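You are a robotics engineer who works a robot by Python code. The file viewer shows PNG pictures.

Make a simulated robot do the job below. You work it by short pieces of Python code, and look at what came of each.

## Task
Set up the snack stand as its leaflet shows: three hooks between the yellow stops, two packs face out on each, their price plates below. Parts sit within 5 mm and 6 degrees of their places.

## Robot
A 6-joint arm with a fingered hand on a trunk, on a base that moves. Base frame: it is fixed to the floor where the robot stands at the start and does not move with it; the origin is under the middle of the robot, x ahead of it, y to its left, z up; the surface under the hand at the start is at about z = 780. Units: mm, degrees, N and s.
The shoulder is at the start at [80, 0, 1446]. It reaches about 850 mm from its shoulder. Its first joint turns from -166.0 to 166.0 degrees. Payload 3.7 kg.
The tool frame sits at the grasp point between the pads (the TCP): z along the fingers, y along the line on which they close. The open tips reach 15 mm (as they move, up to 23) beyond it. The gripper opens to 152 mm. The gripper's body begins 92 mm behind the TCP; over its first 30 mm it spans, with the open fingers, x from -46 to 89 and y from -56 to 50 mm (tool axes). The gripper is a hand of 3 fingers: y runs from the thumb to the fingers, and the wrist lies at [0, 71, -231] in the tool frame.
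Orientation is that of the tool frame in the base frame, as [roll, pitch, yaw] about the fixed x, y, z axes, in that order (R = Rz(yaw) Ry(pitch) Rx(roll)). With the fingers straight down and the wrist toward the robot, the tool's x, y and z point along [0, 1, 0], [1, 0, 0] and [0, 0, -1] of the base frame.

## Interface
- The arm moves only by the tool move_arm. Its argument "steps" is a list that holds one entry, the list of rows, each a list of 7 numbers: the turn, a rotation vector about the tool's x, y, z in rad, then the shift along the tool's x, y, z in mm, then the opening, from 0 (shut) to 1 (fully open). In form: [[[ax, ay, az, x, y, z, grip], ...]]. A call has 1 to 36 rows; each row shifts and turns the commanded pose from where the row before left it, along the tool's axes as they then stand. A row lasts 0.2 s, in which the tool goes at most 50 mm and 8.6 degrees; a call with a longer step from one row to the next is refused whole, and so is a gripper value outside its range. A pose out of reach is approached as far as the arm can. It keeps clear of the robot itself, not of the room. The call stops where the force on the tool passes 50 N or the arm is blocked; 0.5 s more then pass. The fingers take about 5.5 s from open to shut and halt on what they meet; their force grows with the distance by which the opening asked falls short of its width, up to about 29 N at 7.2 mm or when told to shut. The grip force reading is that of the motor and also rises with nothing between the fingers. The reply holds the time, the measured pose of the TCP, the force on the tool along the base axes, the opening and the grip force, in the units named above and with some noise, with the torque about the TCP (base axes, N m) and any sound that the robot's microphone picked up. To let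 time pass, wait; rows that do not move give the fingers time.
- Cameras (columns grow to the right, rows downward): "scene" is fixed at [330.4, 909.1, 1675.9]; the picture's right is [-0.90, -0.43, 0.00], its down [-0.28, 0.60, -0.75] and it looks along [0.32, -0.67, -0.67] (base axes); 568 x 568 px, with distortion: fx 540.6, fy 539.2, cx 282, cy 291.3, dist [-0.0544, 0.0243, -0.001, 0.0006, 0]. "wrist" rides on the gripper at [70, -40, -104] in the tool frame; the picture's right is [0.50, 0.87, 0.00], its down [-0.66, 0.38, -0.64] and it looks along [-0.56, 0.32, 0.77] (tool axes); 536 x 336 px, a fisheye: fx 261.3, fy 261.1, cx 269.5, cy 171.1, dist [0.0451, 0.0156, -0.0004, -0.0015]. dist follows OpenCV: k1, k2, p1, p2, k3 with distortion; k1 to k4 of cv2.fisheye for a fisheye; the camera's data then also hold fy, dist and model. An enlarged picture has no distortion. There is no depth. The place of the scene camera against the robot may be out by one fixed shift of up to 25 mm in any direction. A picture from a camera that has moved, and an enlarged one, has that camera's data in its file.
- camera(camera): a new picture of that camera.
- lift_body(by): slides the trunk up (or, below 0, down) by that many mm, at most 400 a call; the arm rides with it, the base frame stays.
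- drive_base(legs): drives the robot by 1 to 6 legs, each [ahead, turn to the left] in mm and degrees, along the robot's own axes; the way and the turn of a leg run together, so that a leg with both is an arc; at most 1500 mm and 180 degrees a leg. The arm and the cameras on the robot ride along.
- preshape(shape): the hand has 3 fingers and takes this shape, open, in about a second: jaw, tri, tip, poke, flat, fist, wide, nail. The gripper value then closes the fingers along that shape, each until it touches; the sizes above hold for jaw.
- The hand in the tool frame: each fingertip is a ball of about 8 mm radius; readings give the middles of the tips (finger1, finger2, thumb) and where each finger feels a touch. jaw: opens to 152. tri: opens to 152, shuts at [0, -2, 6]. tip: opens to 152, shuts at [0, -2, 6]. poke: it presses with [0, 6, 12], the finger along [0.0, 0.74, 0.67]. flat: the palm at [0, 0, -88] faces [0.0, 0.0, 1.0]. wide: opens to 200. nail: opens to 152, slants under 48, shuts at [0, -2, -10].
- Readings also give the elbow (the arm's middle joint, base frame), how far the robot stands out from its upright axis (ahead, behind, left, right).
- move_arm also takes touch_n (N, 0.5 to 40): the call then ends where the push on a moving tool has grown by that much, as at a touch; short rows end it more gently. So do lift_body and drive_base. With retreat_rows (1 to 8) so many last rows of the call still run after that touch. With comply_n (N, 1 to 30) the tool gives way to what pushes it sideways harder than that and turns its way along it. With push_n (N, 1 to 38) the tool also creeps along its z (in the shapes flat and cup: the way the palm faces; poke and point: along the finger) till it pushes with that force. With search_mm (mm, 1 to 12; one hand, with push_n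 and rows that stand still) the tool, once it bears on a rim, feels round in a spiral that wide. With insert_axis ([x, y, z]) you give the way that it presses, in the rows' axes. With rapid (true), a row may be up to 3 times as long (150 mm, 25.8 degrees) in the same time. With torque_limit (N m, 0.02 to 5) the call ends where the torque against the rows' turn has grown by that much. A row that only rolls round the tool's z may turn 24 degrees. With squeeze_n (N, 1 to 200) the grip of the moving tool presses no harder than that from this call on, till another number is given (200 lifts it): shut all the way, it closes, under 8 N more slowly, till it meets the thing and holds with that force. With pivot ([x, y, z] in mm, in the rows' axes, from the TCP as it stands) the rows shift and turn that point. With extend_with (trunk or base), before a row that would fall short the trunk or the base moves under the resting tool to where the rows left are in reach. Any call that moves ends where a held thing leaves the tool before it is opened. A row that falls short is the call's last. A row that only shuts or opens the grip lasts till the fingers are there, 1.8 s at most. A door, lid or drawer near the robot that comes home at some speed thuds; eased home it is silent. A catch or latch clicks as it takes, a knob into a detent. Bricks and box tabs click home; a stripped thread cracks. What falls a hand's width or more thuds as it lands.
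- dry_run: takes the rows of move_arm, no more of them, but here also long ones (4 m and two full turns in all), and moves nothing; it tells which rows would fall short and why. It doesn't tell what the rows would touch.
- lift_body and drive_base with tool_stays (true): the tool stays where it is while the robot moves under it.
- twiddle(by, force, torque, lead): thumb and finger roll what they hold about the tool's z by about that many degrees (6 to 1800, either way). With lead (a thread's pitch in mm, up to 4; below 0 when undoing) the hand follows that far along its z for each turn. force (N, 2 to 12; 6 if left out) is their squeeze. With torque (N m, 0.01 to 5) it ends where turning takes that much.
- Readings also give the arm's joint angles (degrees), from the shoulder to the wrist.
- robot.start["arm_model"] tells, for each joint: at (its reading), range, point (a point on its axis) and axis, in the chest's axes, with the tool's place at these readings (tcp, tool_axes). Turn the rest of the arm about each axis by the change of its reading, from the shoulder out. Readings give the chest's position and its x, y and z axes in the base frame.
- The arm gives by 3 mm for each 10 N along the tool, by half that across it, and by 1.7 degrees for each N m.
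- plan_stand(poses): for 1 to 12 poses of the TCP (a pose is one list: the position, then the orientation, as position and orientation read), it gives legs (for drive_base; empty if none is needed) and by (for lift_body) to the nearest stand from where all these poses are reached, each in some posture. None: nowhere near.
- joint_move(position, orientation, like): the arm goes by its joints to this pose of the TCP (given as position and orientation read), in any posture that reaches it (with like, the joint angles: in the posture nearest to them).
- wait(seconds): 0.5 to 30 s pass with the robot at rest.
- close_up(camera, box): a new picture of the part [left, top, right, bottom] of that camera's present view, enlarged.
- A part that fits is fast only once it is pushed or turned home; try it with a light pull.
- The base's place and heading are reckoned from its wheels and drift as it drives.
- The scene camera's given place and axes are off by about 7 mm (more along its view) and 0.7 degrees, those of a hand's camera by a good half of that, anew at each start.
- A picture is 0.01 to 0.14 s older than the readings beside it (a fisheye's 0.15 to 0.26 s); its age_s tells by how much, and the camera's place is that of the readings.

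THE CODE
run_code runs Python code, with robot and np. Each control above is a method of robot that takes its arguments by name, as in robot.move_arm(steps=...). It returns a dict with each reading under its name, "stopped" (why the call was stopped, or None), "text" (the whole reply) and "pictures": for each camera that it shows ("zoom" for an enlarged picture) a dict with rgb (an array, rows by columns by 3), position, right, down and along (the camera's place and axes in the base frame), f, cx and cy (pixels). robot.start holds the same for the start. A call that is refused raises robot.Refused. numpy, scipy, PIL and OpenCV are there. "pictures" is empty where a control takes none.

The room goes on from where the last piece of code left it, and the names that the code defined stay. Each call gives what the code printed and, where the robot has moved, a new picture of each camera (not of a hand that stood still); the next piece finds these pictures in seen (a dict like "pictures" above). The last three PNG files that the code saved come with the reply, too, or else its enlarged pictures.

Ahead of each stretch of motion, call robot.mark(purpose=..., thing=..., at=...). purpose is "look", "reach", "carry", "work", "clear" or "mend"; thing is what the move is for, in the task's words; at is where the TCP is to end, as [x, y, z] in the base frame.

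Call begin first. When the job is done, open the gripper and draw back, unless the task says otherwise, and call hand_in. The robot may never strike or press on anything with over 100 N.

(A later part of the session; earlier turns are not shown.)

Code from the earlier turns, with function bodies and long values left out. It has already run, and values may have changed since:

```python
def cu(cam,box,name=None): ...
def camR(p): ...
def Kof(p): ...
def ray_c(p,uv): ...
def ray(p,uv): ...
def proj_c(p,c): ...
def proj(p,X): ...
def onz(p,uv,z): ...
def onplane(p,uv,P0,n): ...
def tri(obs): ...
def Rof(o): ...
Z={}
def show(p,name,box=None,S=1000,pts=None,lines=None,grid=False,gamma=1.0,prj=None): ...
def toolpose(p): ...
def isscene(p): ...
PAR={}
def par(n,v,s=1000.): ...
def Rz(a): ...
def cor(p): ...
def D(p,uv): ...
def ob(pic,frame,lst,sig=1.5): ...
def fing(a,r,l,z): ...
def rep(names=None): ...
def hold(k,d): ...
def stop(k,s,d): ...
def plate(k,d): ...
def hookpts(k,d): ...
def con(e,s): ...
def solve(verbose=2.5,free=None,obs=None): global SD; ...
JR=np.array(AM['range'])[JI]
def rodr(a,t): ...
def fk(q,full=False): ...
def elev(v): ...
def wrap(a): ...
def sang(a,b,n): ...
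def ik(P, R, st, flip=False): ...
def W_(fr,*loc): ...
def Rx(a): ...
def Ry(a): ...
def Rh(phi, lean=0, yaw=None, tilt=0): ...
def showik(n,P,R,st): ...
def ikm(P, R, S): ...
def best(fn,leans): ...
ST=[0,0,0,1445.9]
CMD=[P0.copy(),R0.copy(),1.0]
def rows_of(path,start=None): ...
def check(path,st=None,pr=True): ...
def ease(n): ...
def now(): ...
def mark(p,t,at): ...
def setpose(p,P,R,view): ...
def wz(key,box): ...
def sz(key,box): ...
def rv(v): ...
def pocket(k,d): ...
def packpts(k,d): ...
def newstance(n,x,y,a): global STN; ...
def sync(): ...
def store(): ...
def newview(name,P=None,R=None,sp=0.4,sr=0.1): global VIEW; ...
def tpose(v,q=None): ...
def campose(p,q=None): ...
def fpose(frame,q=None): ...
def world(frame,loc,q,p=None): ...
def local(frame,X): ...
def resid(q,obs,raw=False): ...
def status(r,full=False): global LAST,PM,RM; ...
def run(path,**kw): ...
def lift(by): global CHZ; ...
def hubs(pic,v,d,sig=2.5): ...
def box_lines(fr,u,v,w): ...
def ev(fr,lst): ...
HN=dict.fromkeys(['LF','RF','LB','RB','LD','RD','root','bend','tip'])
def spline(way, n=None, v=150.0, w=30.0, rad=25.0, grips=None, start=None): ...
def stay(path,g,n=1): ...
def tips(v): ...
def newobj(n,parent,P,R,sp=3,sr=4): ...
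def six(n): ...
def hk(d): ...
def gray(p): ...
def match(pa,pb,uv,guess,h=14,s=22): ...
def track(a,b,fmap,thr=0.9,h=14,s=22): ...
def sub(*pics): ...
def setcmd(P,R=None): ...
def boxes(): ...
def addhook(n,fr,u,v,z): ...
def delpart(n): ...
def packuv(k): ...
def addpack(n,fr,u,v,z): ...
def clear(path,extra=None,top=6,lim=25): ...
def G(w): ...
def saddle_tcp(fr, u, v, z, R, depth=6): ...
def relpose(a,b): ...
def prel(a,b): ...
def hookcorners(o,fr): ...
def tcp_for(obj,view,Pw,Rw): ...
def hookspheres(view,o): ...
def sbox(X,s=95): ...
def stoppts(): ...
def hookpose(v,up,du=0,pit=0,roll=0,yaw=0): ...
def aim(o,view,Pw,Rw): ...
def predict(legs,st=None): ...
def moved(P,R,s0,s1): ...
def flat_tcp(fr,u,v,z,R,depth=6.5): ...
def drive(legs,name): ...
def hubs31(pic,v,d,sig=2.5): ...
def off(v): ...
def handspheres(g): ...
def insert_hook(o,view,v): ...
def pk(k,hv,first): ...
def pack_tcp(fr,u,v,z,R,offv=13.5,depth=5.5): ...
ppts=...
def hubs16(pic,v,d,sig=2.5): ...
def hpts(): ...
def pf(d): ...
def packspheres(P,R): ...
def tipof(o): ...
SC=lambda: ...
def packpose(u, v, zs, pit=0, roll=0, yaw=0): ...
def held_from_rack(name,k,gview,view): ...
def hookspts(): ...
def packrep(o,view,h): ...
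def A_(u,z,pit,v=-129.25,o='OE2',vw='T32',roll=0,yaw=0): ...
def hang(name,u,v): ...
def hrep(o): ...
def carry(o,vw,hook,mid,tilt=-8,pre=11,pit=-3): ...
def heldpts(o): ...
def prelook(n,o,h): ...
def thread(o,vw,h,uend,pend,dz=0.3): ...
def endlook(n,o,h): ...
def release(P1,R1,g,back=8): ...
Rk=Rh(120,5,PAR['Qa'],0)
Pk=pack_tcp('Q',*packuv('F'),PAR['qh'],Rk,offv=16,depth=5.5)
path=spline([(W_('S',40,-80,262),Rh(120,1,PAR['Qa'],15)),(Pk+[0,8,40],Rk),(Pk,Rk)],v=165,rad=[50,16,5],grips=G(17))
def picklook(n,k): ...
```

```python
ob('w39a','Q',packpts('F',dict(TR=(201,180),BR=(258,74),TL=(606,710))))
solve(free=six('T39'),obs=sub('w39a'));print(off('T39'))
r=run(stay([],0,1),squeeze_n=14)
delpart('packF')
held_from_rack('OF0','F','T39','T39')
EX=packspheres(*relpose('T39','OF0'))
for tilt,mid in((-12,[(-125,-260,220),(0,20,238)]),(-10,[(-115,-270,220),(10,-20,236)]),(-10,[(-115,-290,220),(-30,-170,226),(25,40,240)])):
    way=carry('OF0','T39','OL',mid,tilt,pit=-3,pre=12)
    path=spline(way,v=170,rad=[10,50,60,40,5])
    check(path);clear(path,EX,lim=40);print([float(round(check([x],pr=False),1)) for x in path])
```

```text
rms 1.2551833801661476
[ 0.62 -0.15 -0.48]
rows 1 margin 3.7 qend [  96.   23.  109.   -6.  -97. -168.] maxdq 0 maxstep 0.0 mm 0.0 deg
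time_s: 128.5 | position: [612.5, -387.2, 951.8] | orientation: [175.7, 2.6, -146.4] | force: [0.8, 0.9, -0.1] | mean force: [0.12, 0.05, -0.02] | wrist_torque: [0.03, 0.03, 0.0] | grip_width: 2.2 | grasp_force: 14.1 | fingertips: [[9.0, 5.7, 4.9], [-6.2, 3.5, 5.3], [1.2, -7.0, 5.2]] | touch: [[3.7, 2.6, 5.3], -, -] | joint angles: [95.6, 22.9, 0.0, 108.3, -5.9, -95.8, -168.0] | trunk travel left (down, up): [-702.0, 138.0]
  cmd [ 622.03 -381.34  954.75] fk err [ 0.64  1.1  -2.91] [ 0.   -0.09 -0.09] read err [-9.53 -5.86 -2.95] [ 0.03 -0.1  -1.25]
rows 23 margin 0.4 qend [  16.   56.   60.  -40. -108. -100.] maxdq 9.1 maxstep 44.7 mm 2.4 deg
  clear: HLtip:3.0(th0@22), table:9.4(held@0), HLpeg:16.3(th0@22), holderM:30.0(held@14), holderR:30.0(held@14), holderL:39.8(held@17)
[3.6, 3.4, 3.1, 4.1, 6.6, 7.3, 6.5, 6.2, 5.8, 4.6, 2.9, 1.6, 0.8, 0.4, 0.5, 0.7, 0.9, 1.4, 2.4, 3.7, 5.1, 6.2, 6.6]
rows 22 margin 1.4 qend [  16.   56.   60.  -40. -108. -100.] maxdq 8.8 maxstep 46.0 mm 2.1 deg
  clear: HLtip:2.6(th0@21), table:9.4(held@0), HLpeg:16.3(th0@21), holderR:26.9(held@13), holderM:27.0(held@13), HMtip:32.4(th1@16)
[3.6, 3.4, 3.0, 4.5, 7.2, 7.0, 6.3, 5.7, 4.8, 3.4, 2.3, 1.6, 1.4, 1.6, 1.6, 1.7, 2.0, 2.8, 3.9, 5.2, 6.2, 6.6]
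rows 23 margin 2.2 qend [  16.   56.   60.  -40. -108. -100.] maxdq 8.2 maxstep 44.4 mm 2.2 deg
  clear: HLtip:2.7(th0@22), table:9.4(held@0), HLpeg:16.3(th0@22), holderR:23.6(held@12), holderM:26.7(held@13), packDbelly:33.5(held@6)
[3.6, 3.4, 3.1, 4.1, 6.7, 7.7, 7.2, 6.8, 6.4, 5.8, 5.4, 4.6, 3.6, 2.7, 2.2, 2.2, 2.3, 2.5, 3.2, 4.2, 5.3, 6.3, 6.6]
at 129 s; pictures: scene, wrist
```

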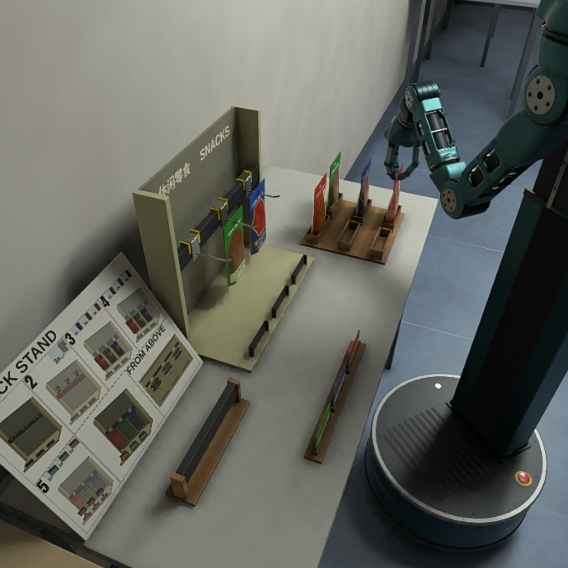

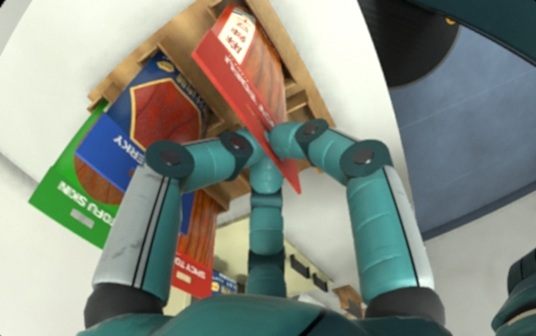

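```python
way=carry('OF0','T39','OL',[(-112,-290,219),(-25,-170,224),(28,70,236)],-9,pit=-2,pre=14)
path=spline(way,v=165,rad=[10,50,60,40,5]);clear(path,EX)
mark('carry','first red pack',W_('S',130,143,240))
r=run(path)
newview('T40',sp=1.5,sr=0.2)
newobj('OF1','T40',*relpose('T39','OF0'),sp=2,sr=4)
prelook(40,'OF1','OL')
p=wz('w40c',[200,100,280,160]);show(cor(p),'c.png',gamma=0.8)
```

```text
clear: HLtip:4.0(th0@22), table:9.4(held@0), HLpeg:17.8(th0@22), holderR:20.5(held@12), holderM:22.7(held@13)
rows 23 margin 1.9 qend [  16.   56.   59.  -39. -109. -101.] maxdq 8.2 maxstep 44.4 mm 2.0 deg
time_s: 133.5 | position: [779.7, 211.2, 1023.3] | orientation: [176.8, 4.0, -146.4] | force: [-0.4, 0.2, -1.6] | wrist_torque: [-0.01, 0.02, 0.01] | grip_width: 2.2 | grasp_force: 13.5 | fingertips: [[9.0, 5.7, 4.9], [-6.2, 3.5, 5.3], [1.2, -7.0, 5.2]] | touch: [[3.7, 2.4, 4.7], -, -] | joint angles: [15.6, 56.2, 0.0, 58.0, -39.3, -108.2, -99.8] | trunk travel left (down, up): [-702.0, 138.0]
  cmd [ 777.87  218.6  1026.02] fk err [-0.3   1.75 -3.46] [-0.32  0.15 -0.09] read err [ 1.83 -7.4  -2.72] [-0.24  0.1  -1.27]
at 133 s; pictures: scene, wrist, a.png, b.png, c.png
```

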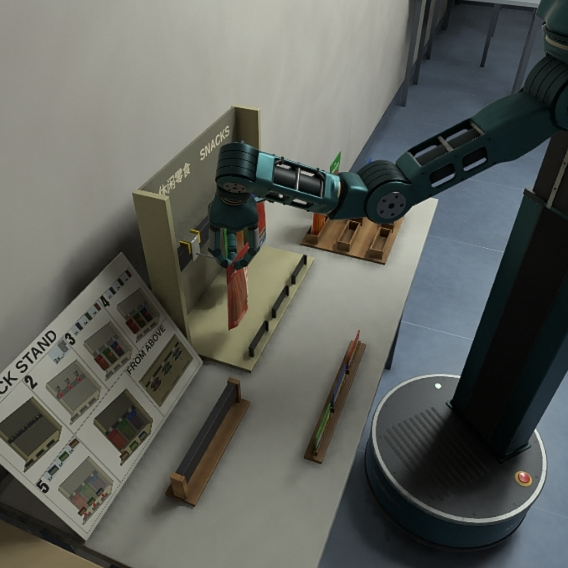

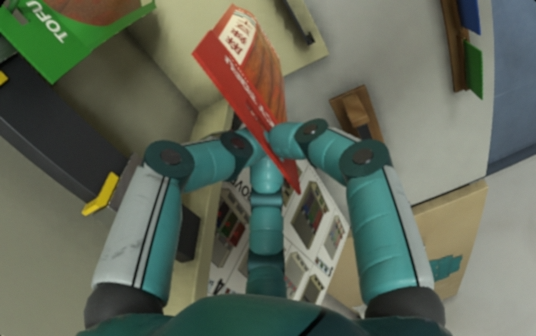

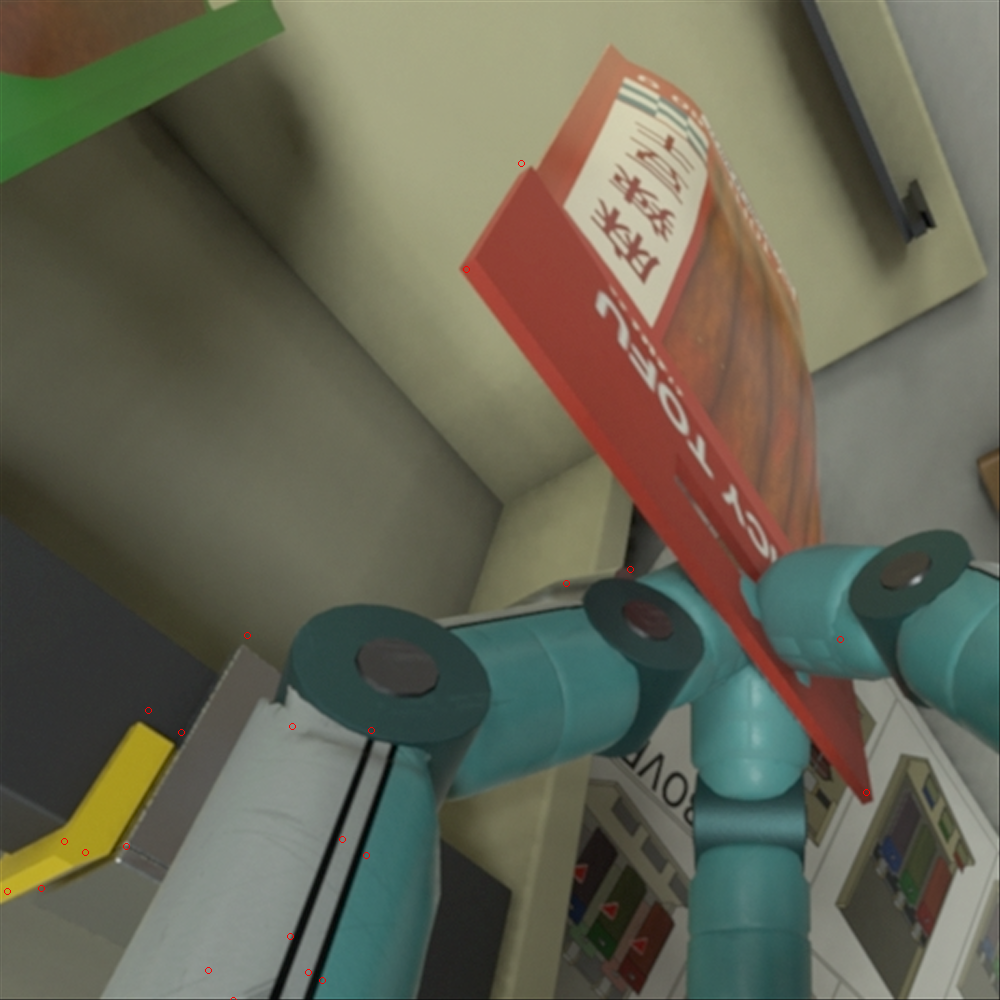

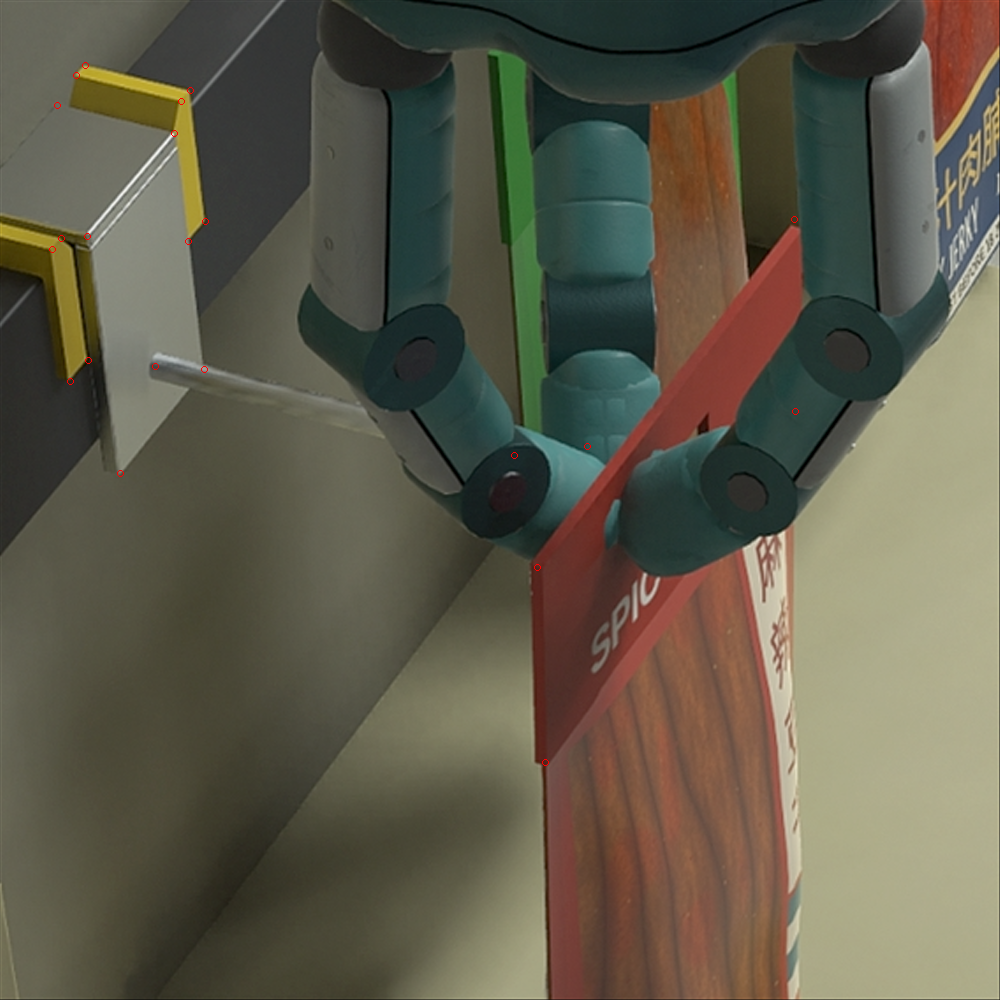

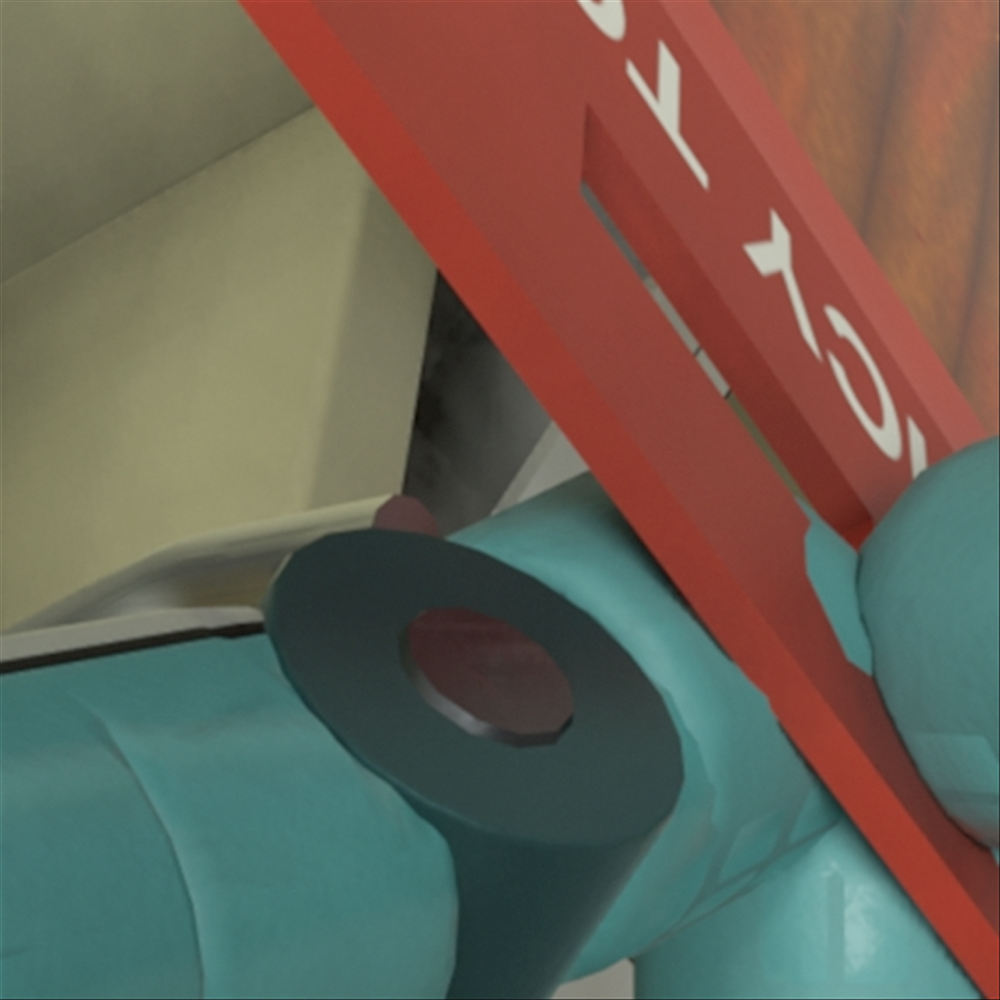

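```python
ob('w40a','OL',hk(dict(RD=(243,645),RF=(116,858))))
ob('w40a','S',stop('L',-1,dict(BO=(138,721),BI=(176,744)))+[('(hu0,hp+hw,tb+hh)',(937,228)),('(hu1,hp+hw,tb+hh)',(908,243)),('(0,Wd,tb)',(987,274))])
ob('w40a','OF1',pf(dict(TR=(473,262),bTR=(459,270),BR=(531,166),TL=(873,799),bTL=(864,804))))
ob('w40c','OL',hk(dict(tip=(407,530))),sig=5)
ob('w40c','OF1',pf(dict(sTR=(581,184),sBR=(587,103))),sig=5)
ob('hand40','OF1',pf(dict(bTR=(793,226),TL=(542,564),bTL=(531,561),BL=(547,765),bBL=(535,762))))
solve(free=six('T40')+six('OF1'),obs=sub('w40a','hand40','w40c'))
packrep('OF1','T40','OL');print(off('T40'));print(local('S',ev('OL',hk(HN)))[-3:])
EX=packspheres(*relpose('T40','OF1'))
way=thread('OF1','T40','OL',131,-20,dz=0)
way[-1]=(way[-1][0]-[0,0,1.0],way[-1][1]);way[-2]=(way[-2][0]-[0,0,0.6],way[-2][1])
path=spline(way,n=18,v=30,w=15,rad=[4,2,3,5,5,5]);check(path);clear([(P+off('T40'),R,g) for P,R,g in path],EX)
```

```text
rms 3.985573293781164
   w40c (kf-pgl2,0,pgz2-kz) [407. 530.] [11.67 -4.64]
   w40c (-qt/2,-sw,-slt) [581. 184.] [-2.75 15.62]
OF1 in S [ 55.71 127.99 246.88] rpy [ 1.37 -2.26 -0.39]
slot [ 56.32 128.35 231.46] tip [ 71.48 128.05 231.14]
[[-6.8  16.38 -8.04]
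 [ 7.45 22.12 -8.22]
 [ 6.32  9.34 -8.88]]
[-0.01  0.32 -2.13]
[[149.4  128.89 225.5 ]
 [ 84.69 128.19 225.63]
 [ 71.48 128.05 231.14]]
rows 18 margin 6.4 qend [ 15.  55.  54. -48. -91. -89.] maxdq 4.0 maxstep 6.5 mm 2.6 deg
  clear: HLtip:-1.4(th0@6), HLpeg:-0.3(th0@8), HL:2.3(th1@17), stopLr:2.5(th1@17), rail:3.9(f20@17), stopLl:5.4(f20@17)
at 133 s; pictures: none, as the robot has not moved
```

```python
o=sub('w40a','hand40','w40c')
for a,d in zip(o,resid(PAR,o,True)): print(a[0],a[1],a[2],d)
print({k:round(v,2) for k,v in SD.items()})
p=Z['w40c'];show(cor(p),'a.png',gamma=0.7,pts=np.vstack([ev('OL',hk(HN)),ev('OF1',pf({k:None for k in('sTR','sTL','sBR','sBL')}))]),lines=[ev('OF1',pf({k:None for k in('TR','TL')})),ev('OF1',pf({k:None for k in('bTR','bTL')})),ev('OF1',pf({k:None for k in('BR','BL')}))])
p=sz('s40b',sbox(W_('OF1',0,-15,-10),35));show(cor(p),'b.png',gamma=0.7,pts=np.vstack([heldpts('OF1'),ev('OF1',pf({k:None for k in('sTR','sTL','sBR','sBL')}))]))
```

```text
w40a OL (kf,-kw,-kh) [-0.2 -0.9]
w40a OL (kf,-kw,0) [1.91 0.62]
w40a S (su,hp-svo,szb) [ 3.53 -0.46]
w40a S (su,hp-sv,szb) [-1.05 -1.44]
w40a S (hu0,hp+hw,tb+hh) [-1.71 -2.36]
w40a S (hu1,hp+hw,tb+hh) [-1.2  -0.67]
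w40a S (0,Wd,tb) [0.4  1.47]
w40a OF1 (-qt/2,-qw,-0) [ 0.55 -2.68]
w40a OF1 (qt/2,-qw,-0) [-0.35 -0.23]
w40a OF1 (-qt/2,-qw,-qhh) [-0.45 -1.42]
w40a OF1 (-qt/2,qw,-0) [-0.22  2.18]
w40a OF1 (qt/2,qw,-0) [-2.01  1.43]
w40c OL (kf-pgl2,0,pgz2-kz) [11.67 -4.64]
w40c OF1 (-qt/2,-sw,-slt) [-2.75 15.62]
w40c OF1 (-qt/2,-sw,-slb) [-3.72 11.81]
hand40 OF1 (qt/2,-qw,-0) [-0.21  1.61]
hand40 OF1 (-qt/2,qw,-0) [1.5  2.54]
hand40 OF1 (qt/2,qw,-0) [0.93 2.07]
hand40 OF1 (-qt/2,qw,-qhh) [ 0.5  -0.19]
hand40 OF1 (qt/2,qw,-qhh) [ 1.22 -0.66]
{'T40_x': np.float64(0.17), 'T40_y': np.float64(0.16), 'T40_z': np.float64(0.19), 'T40_a': np.float64(0.09), 'T40_b': np.float64(0.07), 'T40_c': np.float64(0.11), 'OF1_x': np.float64(0.12), 'OF1_y': np.float64(0.09), 'OF1_z': np.float64(0.21), 'OF1_a': np.float64(0.18), 'OF1_b': np.float64(0.24), 'OF1_c': np.float64(0.12)}
at 133 s; pictures: a.png, b.png
```

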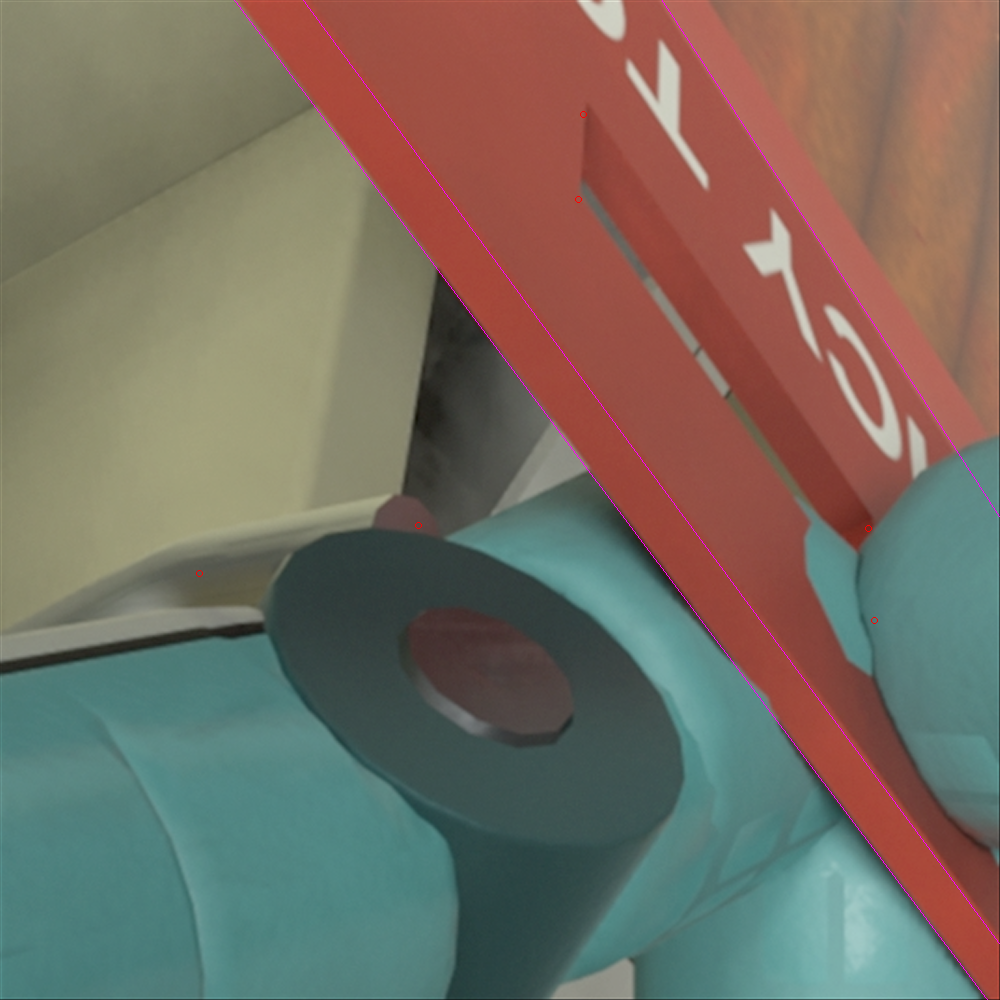

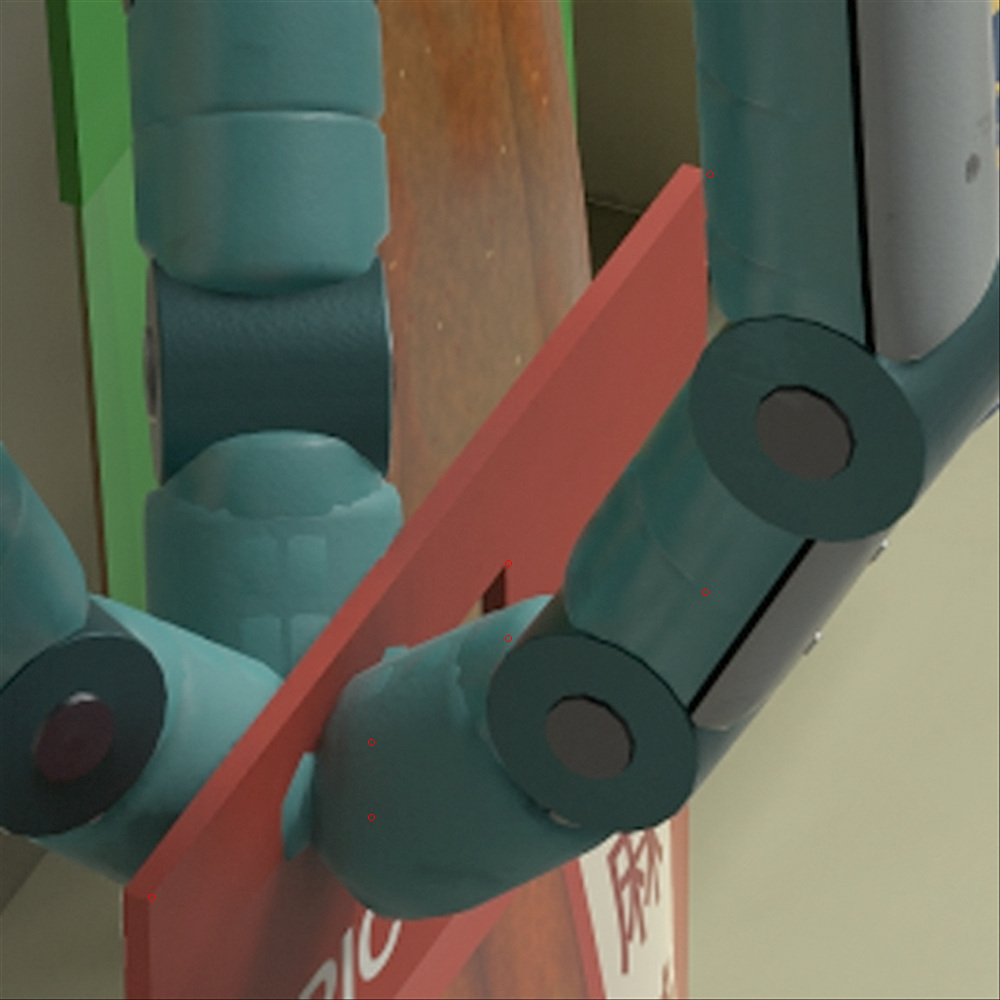

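```python
way=thread('OF1','T40','OL',131.5,-20,dz=0.3)
Rs=Rz(PAR['Sa'])
for i,(dv,dz) in enumerate(((2,0),(2,0),(2,0),(1.5,-0.3),(1,-0.9),(1,-1.3))): way[i]=(way[i][0]+Rs@[0,dv,dz],way[i][1])
path=spline(way,n=18,v=30,w=15,rad=[4,2,3,5,5,5]);clear([(P+off('T40'),R,g) for P,R,g in path],EX)
r=run(path,touch_n=2.5)
newview('T41',sp=1.5,sr=0.2)
newobj('OF2','T41',*relpose('T40','OF1'),sp=1,sr=3)
endlook(41,'OF2','OL')
```

```text
clear: HLtip:0.4(th0@6), HLpeg:0.9(th0@17), HL:1.7(th1@17), stopLr:2.0(th1@17), rail:3.4(f20@17), stopLl:5.4(f20@17)
rows 18 margin 6.4 qend [ 15.  55.  54. -48. -91. -89.] maxdq 4.1 maxstep 6.6 mm 2.6 deg
time_s: 137.4 | position: [848.9, 218.3, 1017.3] | orientation: [-173.0, 18.6, -144.3] | force: [0.8, 0.2, -1.0] | wrist_torque: [0.03, 0.05, -0.05] | grip_width: 2.2 | grasp_force: 13.5 | fingertips: [[9.0, 5.7, 4.9], [-6.2, 3.5, 5.3], [1.2, -7.0, 5.2]] | touch: [[4.4, 1.6, 6.2], -, -] | joint angles: [15.2, 55.6, 0.0, 52.5, -47.5, -91.0, -88.5] | trunk travel left (down, up): [-702.0, 138.0]
  cmd [ 848.64  226.45 1018.77] fk err [-0.92  2.16 -2.07] [-0.01  0.31 -0.  ] read err [ 0.26 -8.15 -1.47] [-0.01  0.21 -1.29]
at 137 s; pictures: scene, wrist, a.png, b.png
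```

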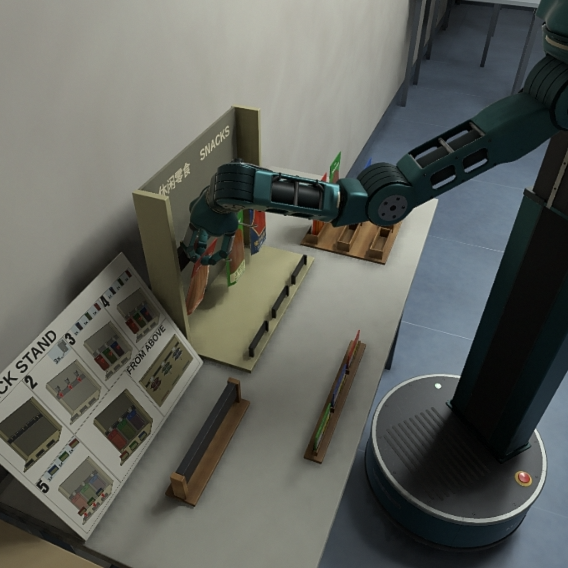

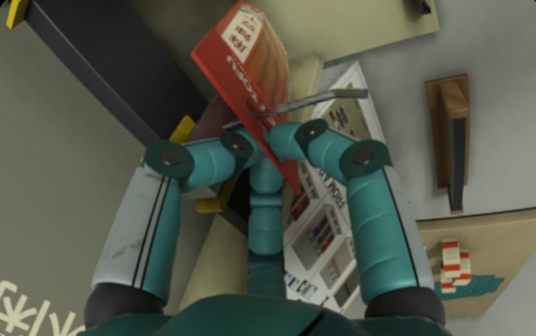

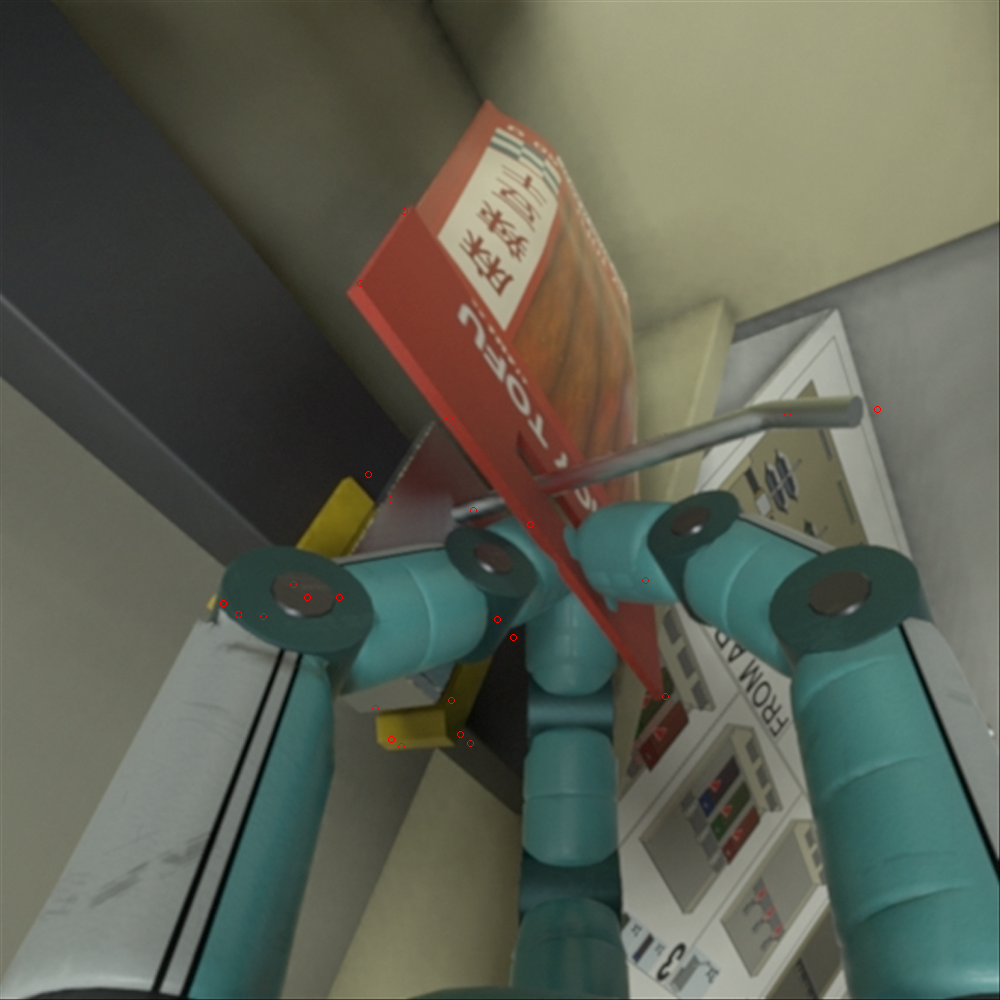

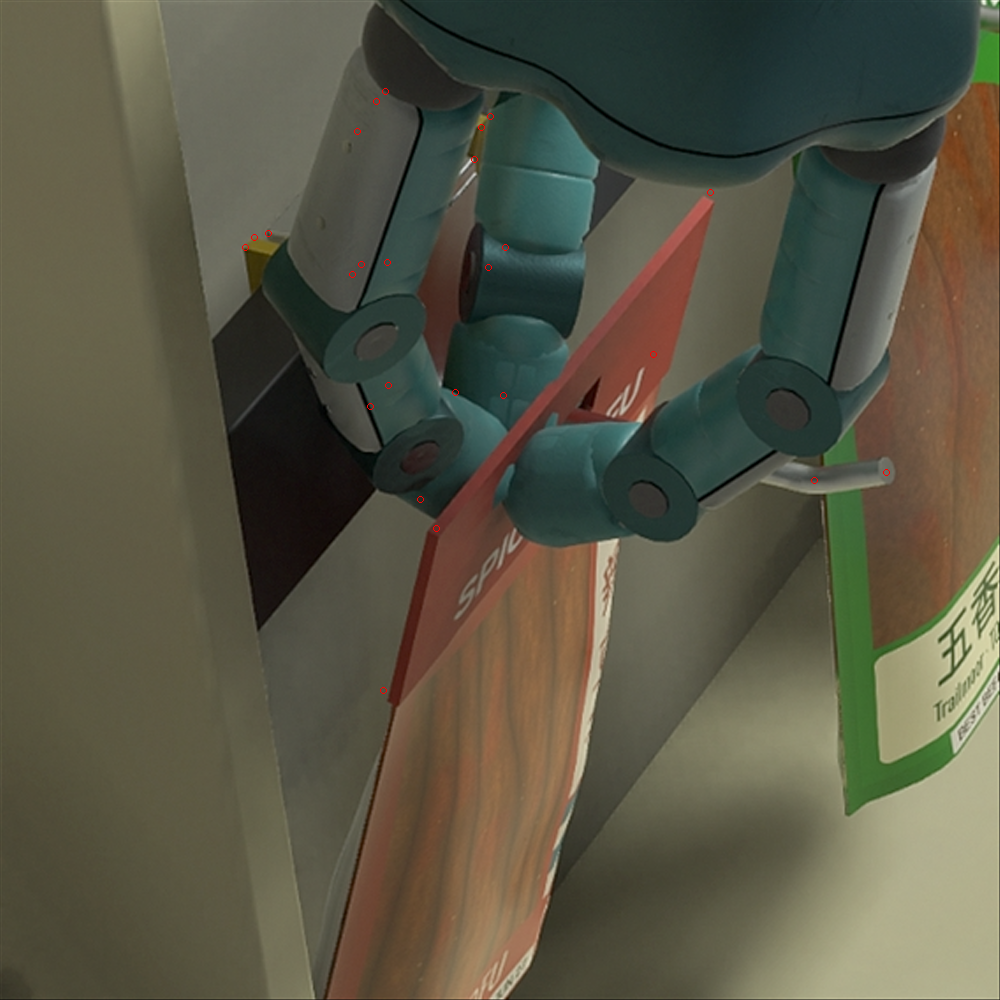

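```python
newobj('OL2','S',*relpose('S','OL'),sp=[0.5,2,0.3],sr=[0.5,1,1.5])
ob('w41a','OL2',hk(dict(tip=(856,411),bend=(765,415),root=(453,514),RD=(434,421))))
ob('w41a','S',stop('L',-1,dict(BO=(349,476),BI=(376,504)))+stop('L',1,dict(TBO=(380,750),TFO=(452,747))))
ob('w41a','OF2',pf(dict(TR=(358,286),bTR=(347,292),BR=(413,207),TL=(664,697),bTL=(656,701))))
ob('hand41','OF2',pf(dict(TR=(715,201),bTR=(704,197),TL=(440,534),bTL=(428,531),BL=(398,706),bBL=(387,703))))
ob('hand41','OL2',hk(dict(tip=(886,471),bend=(812,481))))
solve(free=six('T41')+six('OF2')+six('OL2'),obs=sub('w41a','hand41'))
packrep('OF2','T41','OL2');print(off('T41'), 'pivot',local('S',W_('OF2',0,0,-PAR['slt'])));print(local('S',ev('OL2',hk(HN)))[-3:])
P,R=fpose('T41');clear([(P,R,0)]);clear([(P,R,G(13))])
```

```text
rms 2.003930731827117
   w41a (kf,0,pgz-kz) [453. 514.] [ 4.05 -1.22]
   w41a (sub,hp+svo,szt) [380. 750.] [ 6.9  -0.17]
   w41a (-qt/2,qw,-0) [664. 697.] [-2.72  3.27]
OF2 in S [124.8  130.63 239.9 ] rpy [  0.44 -17.18  -0.06]
slot [129.36 130.74 225.15] tip [ 72.02 127.67 230.91]
[[-7.17 16.38 -8.89]
 [ 7.04 22.2  -8.36]
 [ 6.01  9.41 -9.03]]
[-2.13  1.17 -1.45] pivot [128.31 130.72 228.53]
[[149.96 128.67 225.64]
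 [ 85.25 127.84 225.46]
 [ 72.02 127.67 230.91]]
  clear: HLpeg:2.1(th0@0), HL:3.6(th1@0), stopLr:4.0(th1@0), rail:5.5(f20@0), postL:6.8(f21@0), stopLl:7.5(f20@0)
  clear: HLpeg:-1.4(th0@0), HL:1.7(th1@0), stopLr:1.8(th1@0), rail:3.2(f20@0), postL:4.0(f21@0), HLtip:6.8(f11@0)
at 137 s; pictures: none, as the robot has not moved
```

```python
P1=CMD[0]+Rs@[1.6,-1.0,-0.2];R1=CMD[1].copy()
path=[(P1,R1,0),(P1+[0,0,0.6],R1,G(13))]
path+=spline([(P1+[0,0,17],R1),(P1+Rs@[-8,0,36],R1)],n=5,rad=6,start=list(path[-1]))
path.insert(2,path[1])
mark('clear','first red pack',path[-1][0])
path[0]=(P1,R1,0);path[1]=(P1,R1,0);path[2]=(P1,R1,G(13))
r=run(path)
newview('T42',sp=1.5,sr=0.2)
p=wz('w42a',[100,20,400,250]);show(cor(p),'a.png',gamma=0.8)
p=sz('hand42',sbox(W_('S',120,130,200),90));show(cor(p),'b.png',gamma=0.8,pts=ev('OL2',hk(HN)))
```

```text
rows 8 margin 18.8 qend [ 15.  56.  60. -48. -96. -94.] maxdq 2.2 maxstep 10.9 mm 0.0 deg
time_s: 140.2 | position: [843.5, 215.7, 1053.3] | orientation: [-173.0, 18.6, -144.3] | force: [0.2, -0.4, 0.3] | wrist_torque: [0.0, 0.02, -0.03] | grip_width: 13.8 | grasp_force: 0.0 | fingertips: [[12.6, 7.4, 5.6], [-13.1, 6.7, 6.4], [0.2, -14.7, 6.2]] | joint angles: [14.9, 56.2, 0.0, 59.0, -47.9, -96.0, -93.6] | trunk travel left (down, up): [-702.0, 138.0]
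  cmd [ 842.35  224.89 1054.57] fk err [-1.4   2.1  -3.04] [-0.02  0.34  0.02] read err [ 1.15 -9.19 -1.27] [-0.01  0.21 -1.29]
at 140 s; pictures: scene, wrist, a.png, b.png
```

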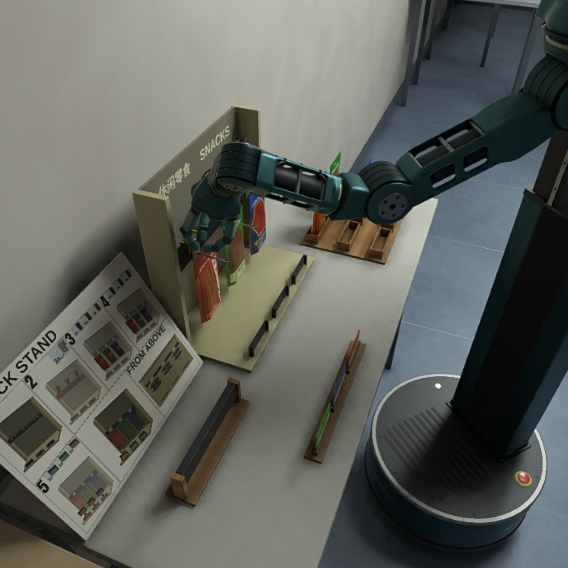

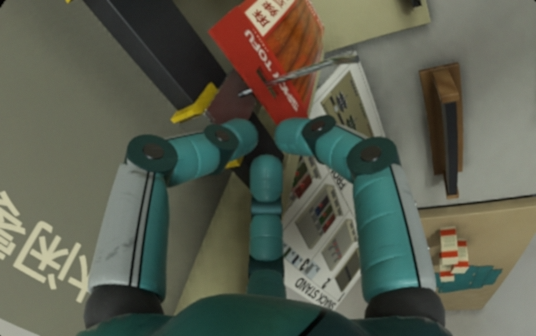

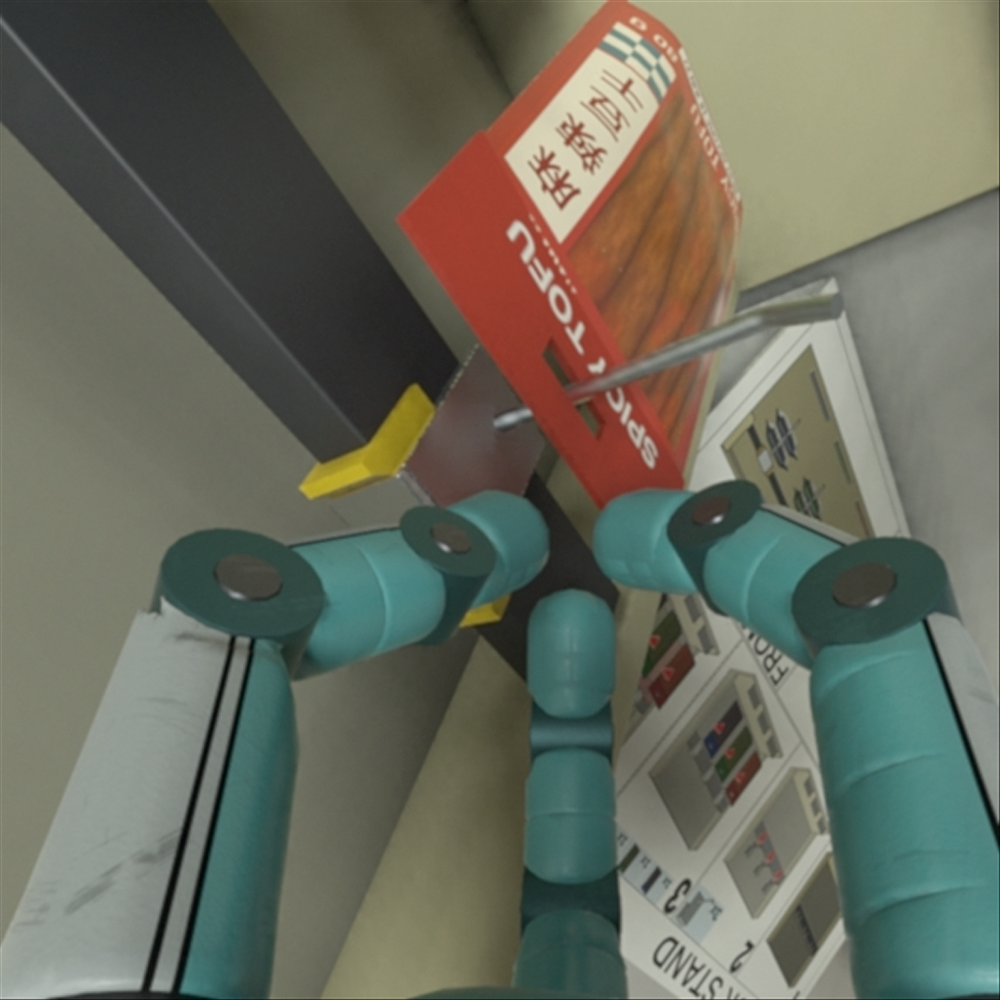

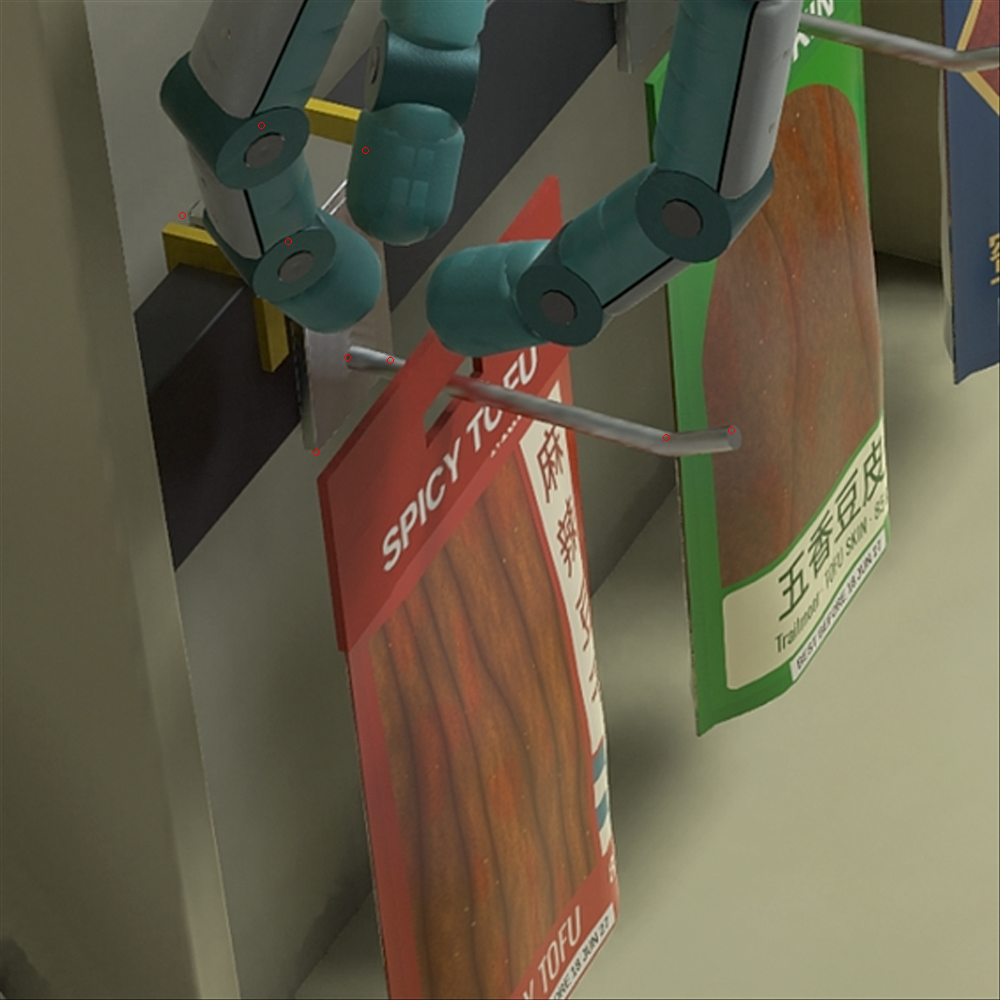

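```python
hang('OF',129,129)
newobj('OL3','S',*relpose('S','OL'),sp=[0.5,2,0.3],sr=[0.5,1,1.5])
ob('w42a','OL3',hk(dict(tip=(837,306),bend=(759,320),root=(496,424))))
ob('w42a','S',stop('L',-1,dict(BO=(415,382),BI=(435,407),TBO=(299,488))))
ob('w42a','OF',pf(dict(TR=(403,214),bTR=(396,219),BR=(483,130),sTR=(541,355),sBR=(553,338),sTL=(595,440),sBL=(604,422))))
ob('hand42','OF',pf(dict(TR=(559,178),bTR=(549,175),TL=(328,480),bTL=(316,478),BL=(349,653),bBL=(338,650))))
ob('hand42','OL3',hk(dict(tip=(734,439),bend=(667,445),root=(350,357),LD=(317,450))))
solve(free=six('T42')+six('OF')+six('OL3'),obs=sub('w42a','hand42'))
hrep('OF');print(off('T42'));print(local('S',ev('OL3',hk(HN)))[-3:])
addpack('hungF','S',129.5,129,239.5)
for u in(104,105.5):
  for t in(0,2,4):
    R=Rh(120,0,PAR['Sa'],t);P=pack_tcp('S',u-t*0.15,-131,239,R,offv=15,depth=5)
    print(u,t);clear([(P,R,0)],top=3);clear([(P,R,G(13))],top=3)
for k in 'DBA':
  for lean in(0,5,10):
    Rk=Rh(120,lean,PAR['Qa'],0);Pk=pack_tcp('Q',*packuv(k),PAR['qh'],Rk,offv=16,depth=6)
    print(k,lean,ik(Pk,Rk,ST)[0].round(),ik(Pk+[0,0,42],Rk,ST)[0].round())
```

```text
rms 1.2978799940411951
   w42a (kf-pgl2,0,pgz2-kz) [837. 306.] [-4.68  0.51]
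OF in S [129.39 128.37 239.21] rpy [-0.14 -0.27  1.58]
slot [129.47 128.34 223.77]
[-1.43 -0.18 -1.82]
[[149.84 127.97 225.44]
 [ 85.14 127.99 224.01]
 [ 71.81 128.   229.2 ]]
104 0
  clear: hungE:-0.3(f20@0), HRpeg:0.6(th0@0), HRtip:6.0(f10@0)
  clear: HRpeg:-2.1(th0@0), hungE:-1.9(f20@0), HRtip:4.9(f10@0)
104 2
  clear: hungE:0.6(f20@0), HRpeg:0.7(th0@0), HRtip:5.6(f10@0)
  clear: HRpeg:-1.8(th0@0), hungE:-1.2(f20@0), HRtip:4.6(f10@0)
104 4
  clear: HRpeg:0.8(th0@0), hungE:1.4(f20@0), HRtip:5.2(f10@0)
  clear: HRpeg:-1.6(th0@0), hungE:-0.4(f20@0), HRtip:4.4(f10@0)
105.5 0
  clear: hungE:-1.4(f20@0), HRpeg:0.6(th0@0), HRtip:6.3(f10@0)
  clear: hungE:-3.2(f20@0), HRpeg:-2.1(th0@0), HRtip:5.2(f10@0)
105.5 2
  clear: hungE:-0.6(f20@0), HRpeg:0.7(th0@0), HRtip:5.9(f10@0)
  clear: hungE:-2.5(f20@0), HRpeg:-1.8(th0@0), HRtip:4.9(f10@0)
105.5 4
  clear: hungE:0.2(f20@0), HRpeg:0.8(th0@0), HRtip:5.5(f10@0)
  clear: hungE:-1.7(f20@0), HRpeg:-1.6(th0@0), HRtip:4.6(f10@0)
D 0 [  85.   31.   94.  -15.  -87. -161.] [  85.   34.   98.  -15.  -94. -163.]
D 5 [  87.   33.   91.  -11.  -89. -161.] [  87.   36.   94.  -11.  -96. -162.]
D 10 [  89.   35.   87.   -6.  -91. -160.] [  89.   39.   91.   -6.  -98. -161.]
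B 0 [  79.   43.   69.  -19.  -77. -152.] [  79.   46.   74.  -19.  -84. -154.]
B 5 [  81.   46.   66.  -14.  -78. -153.] [  81.   48.   70.  -14.  -85. -154.]
B 10 [  83.   48.   61.  -10.  -79. -153.] [  83.   51.   65.   -9.  -86. -154.]
A 0 [  65.   34.   87.  -26.  -90. -144.] [  65.   38.   91.  -27.  -97. -147.]
A 5 [  68.   36.   86.  -21.  -92. -144.] [  68.   39.   89.  -21.  -98. -146.]
A 10 [  70.   37.   84.  -16.  -93. -144.] [  70.   40.   87.  -16.  -99. -146.]
at 140 s; pictures: none, as the robot has not moved
```

```python
Rk=Rh(120,0,PAR['Qa'],0);Pk=pack_tcp('Q',*packuv('D'),PAR['qh'],Rk,offv=15.5,depth=4.3)
path=spline([(W_('S',55,-20,262),Rh(120,2,PAR['Qa'],16)),(Pk+[0,8,40],Rk),(Pk,Rk)],v=175,rad=[60,16,5],grips=G(17))
m=check(path);clear(path)
assert m>1.5
mark('reach','second blue pack',Pk)
r=run(path)
picklook(43,'D')
```

```text
rows 21 margin 7.6 qend [  85.   31.   94.  -15.  -88. -161.] maxdq 7.3 maxstep 45.8 mm 1.7 deg
  clear: packD:1.5(th0@20), postL:8.1(f21@0), HL:9.4(th0@0), stopLl:10.7(f20@0), rail:13.8(th0@0), stopLr:14.2(th0@1)
rows 21 margin 7.6 qend [  85.   31.   94.  -15.  -88. -161.] maxdq 7.3 maxstep 45.8 mm 1.7 deg
time_s: 144.6 | position: [699.1, -379.9, 954.0] | orientation: [-180.0, 0.1, -146.0] | force: [0.8, 0.1, -0.2] | wrist_torque: [-0.01, -0.01, 0.01] | grip_width: 16.0 | grasp_force: 0.1 | fingertips: [[13.5, 8.0, 6.3], [-14.6, 7.9, 6.0], [-0.3, -16.7, 6.0]] | joint angles: [85.3, 30.3, 0.0, 94.1, -14.8, -86.9, -160.9] | trunk travel left (down, up): [-702.0, 138.0]
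  cmd [ 711.38 -373.44  955.97] fk err [-0.47  1.24 -3.04] [-0.02  0.02  0.42] read err [-12.28  -6.46  -1.97] [ 0.06 -0.08 -0.95]
at 145 s; pictures: scene, wrist, a.png, b.png
```

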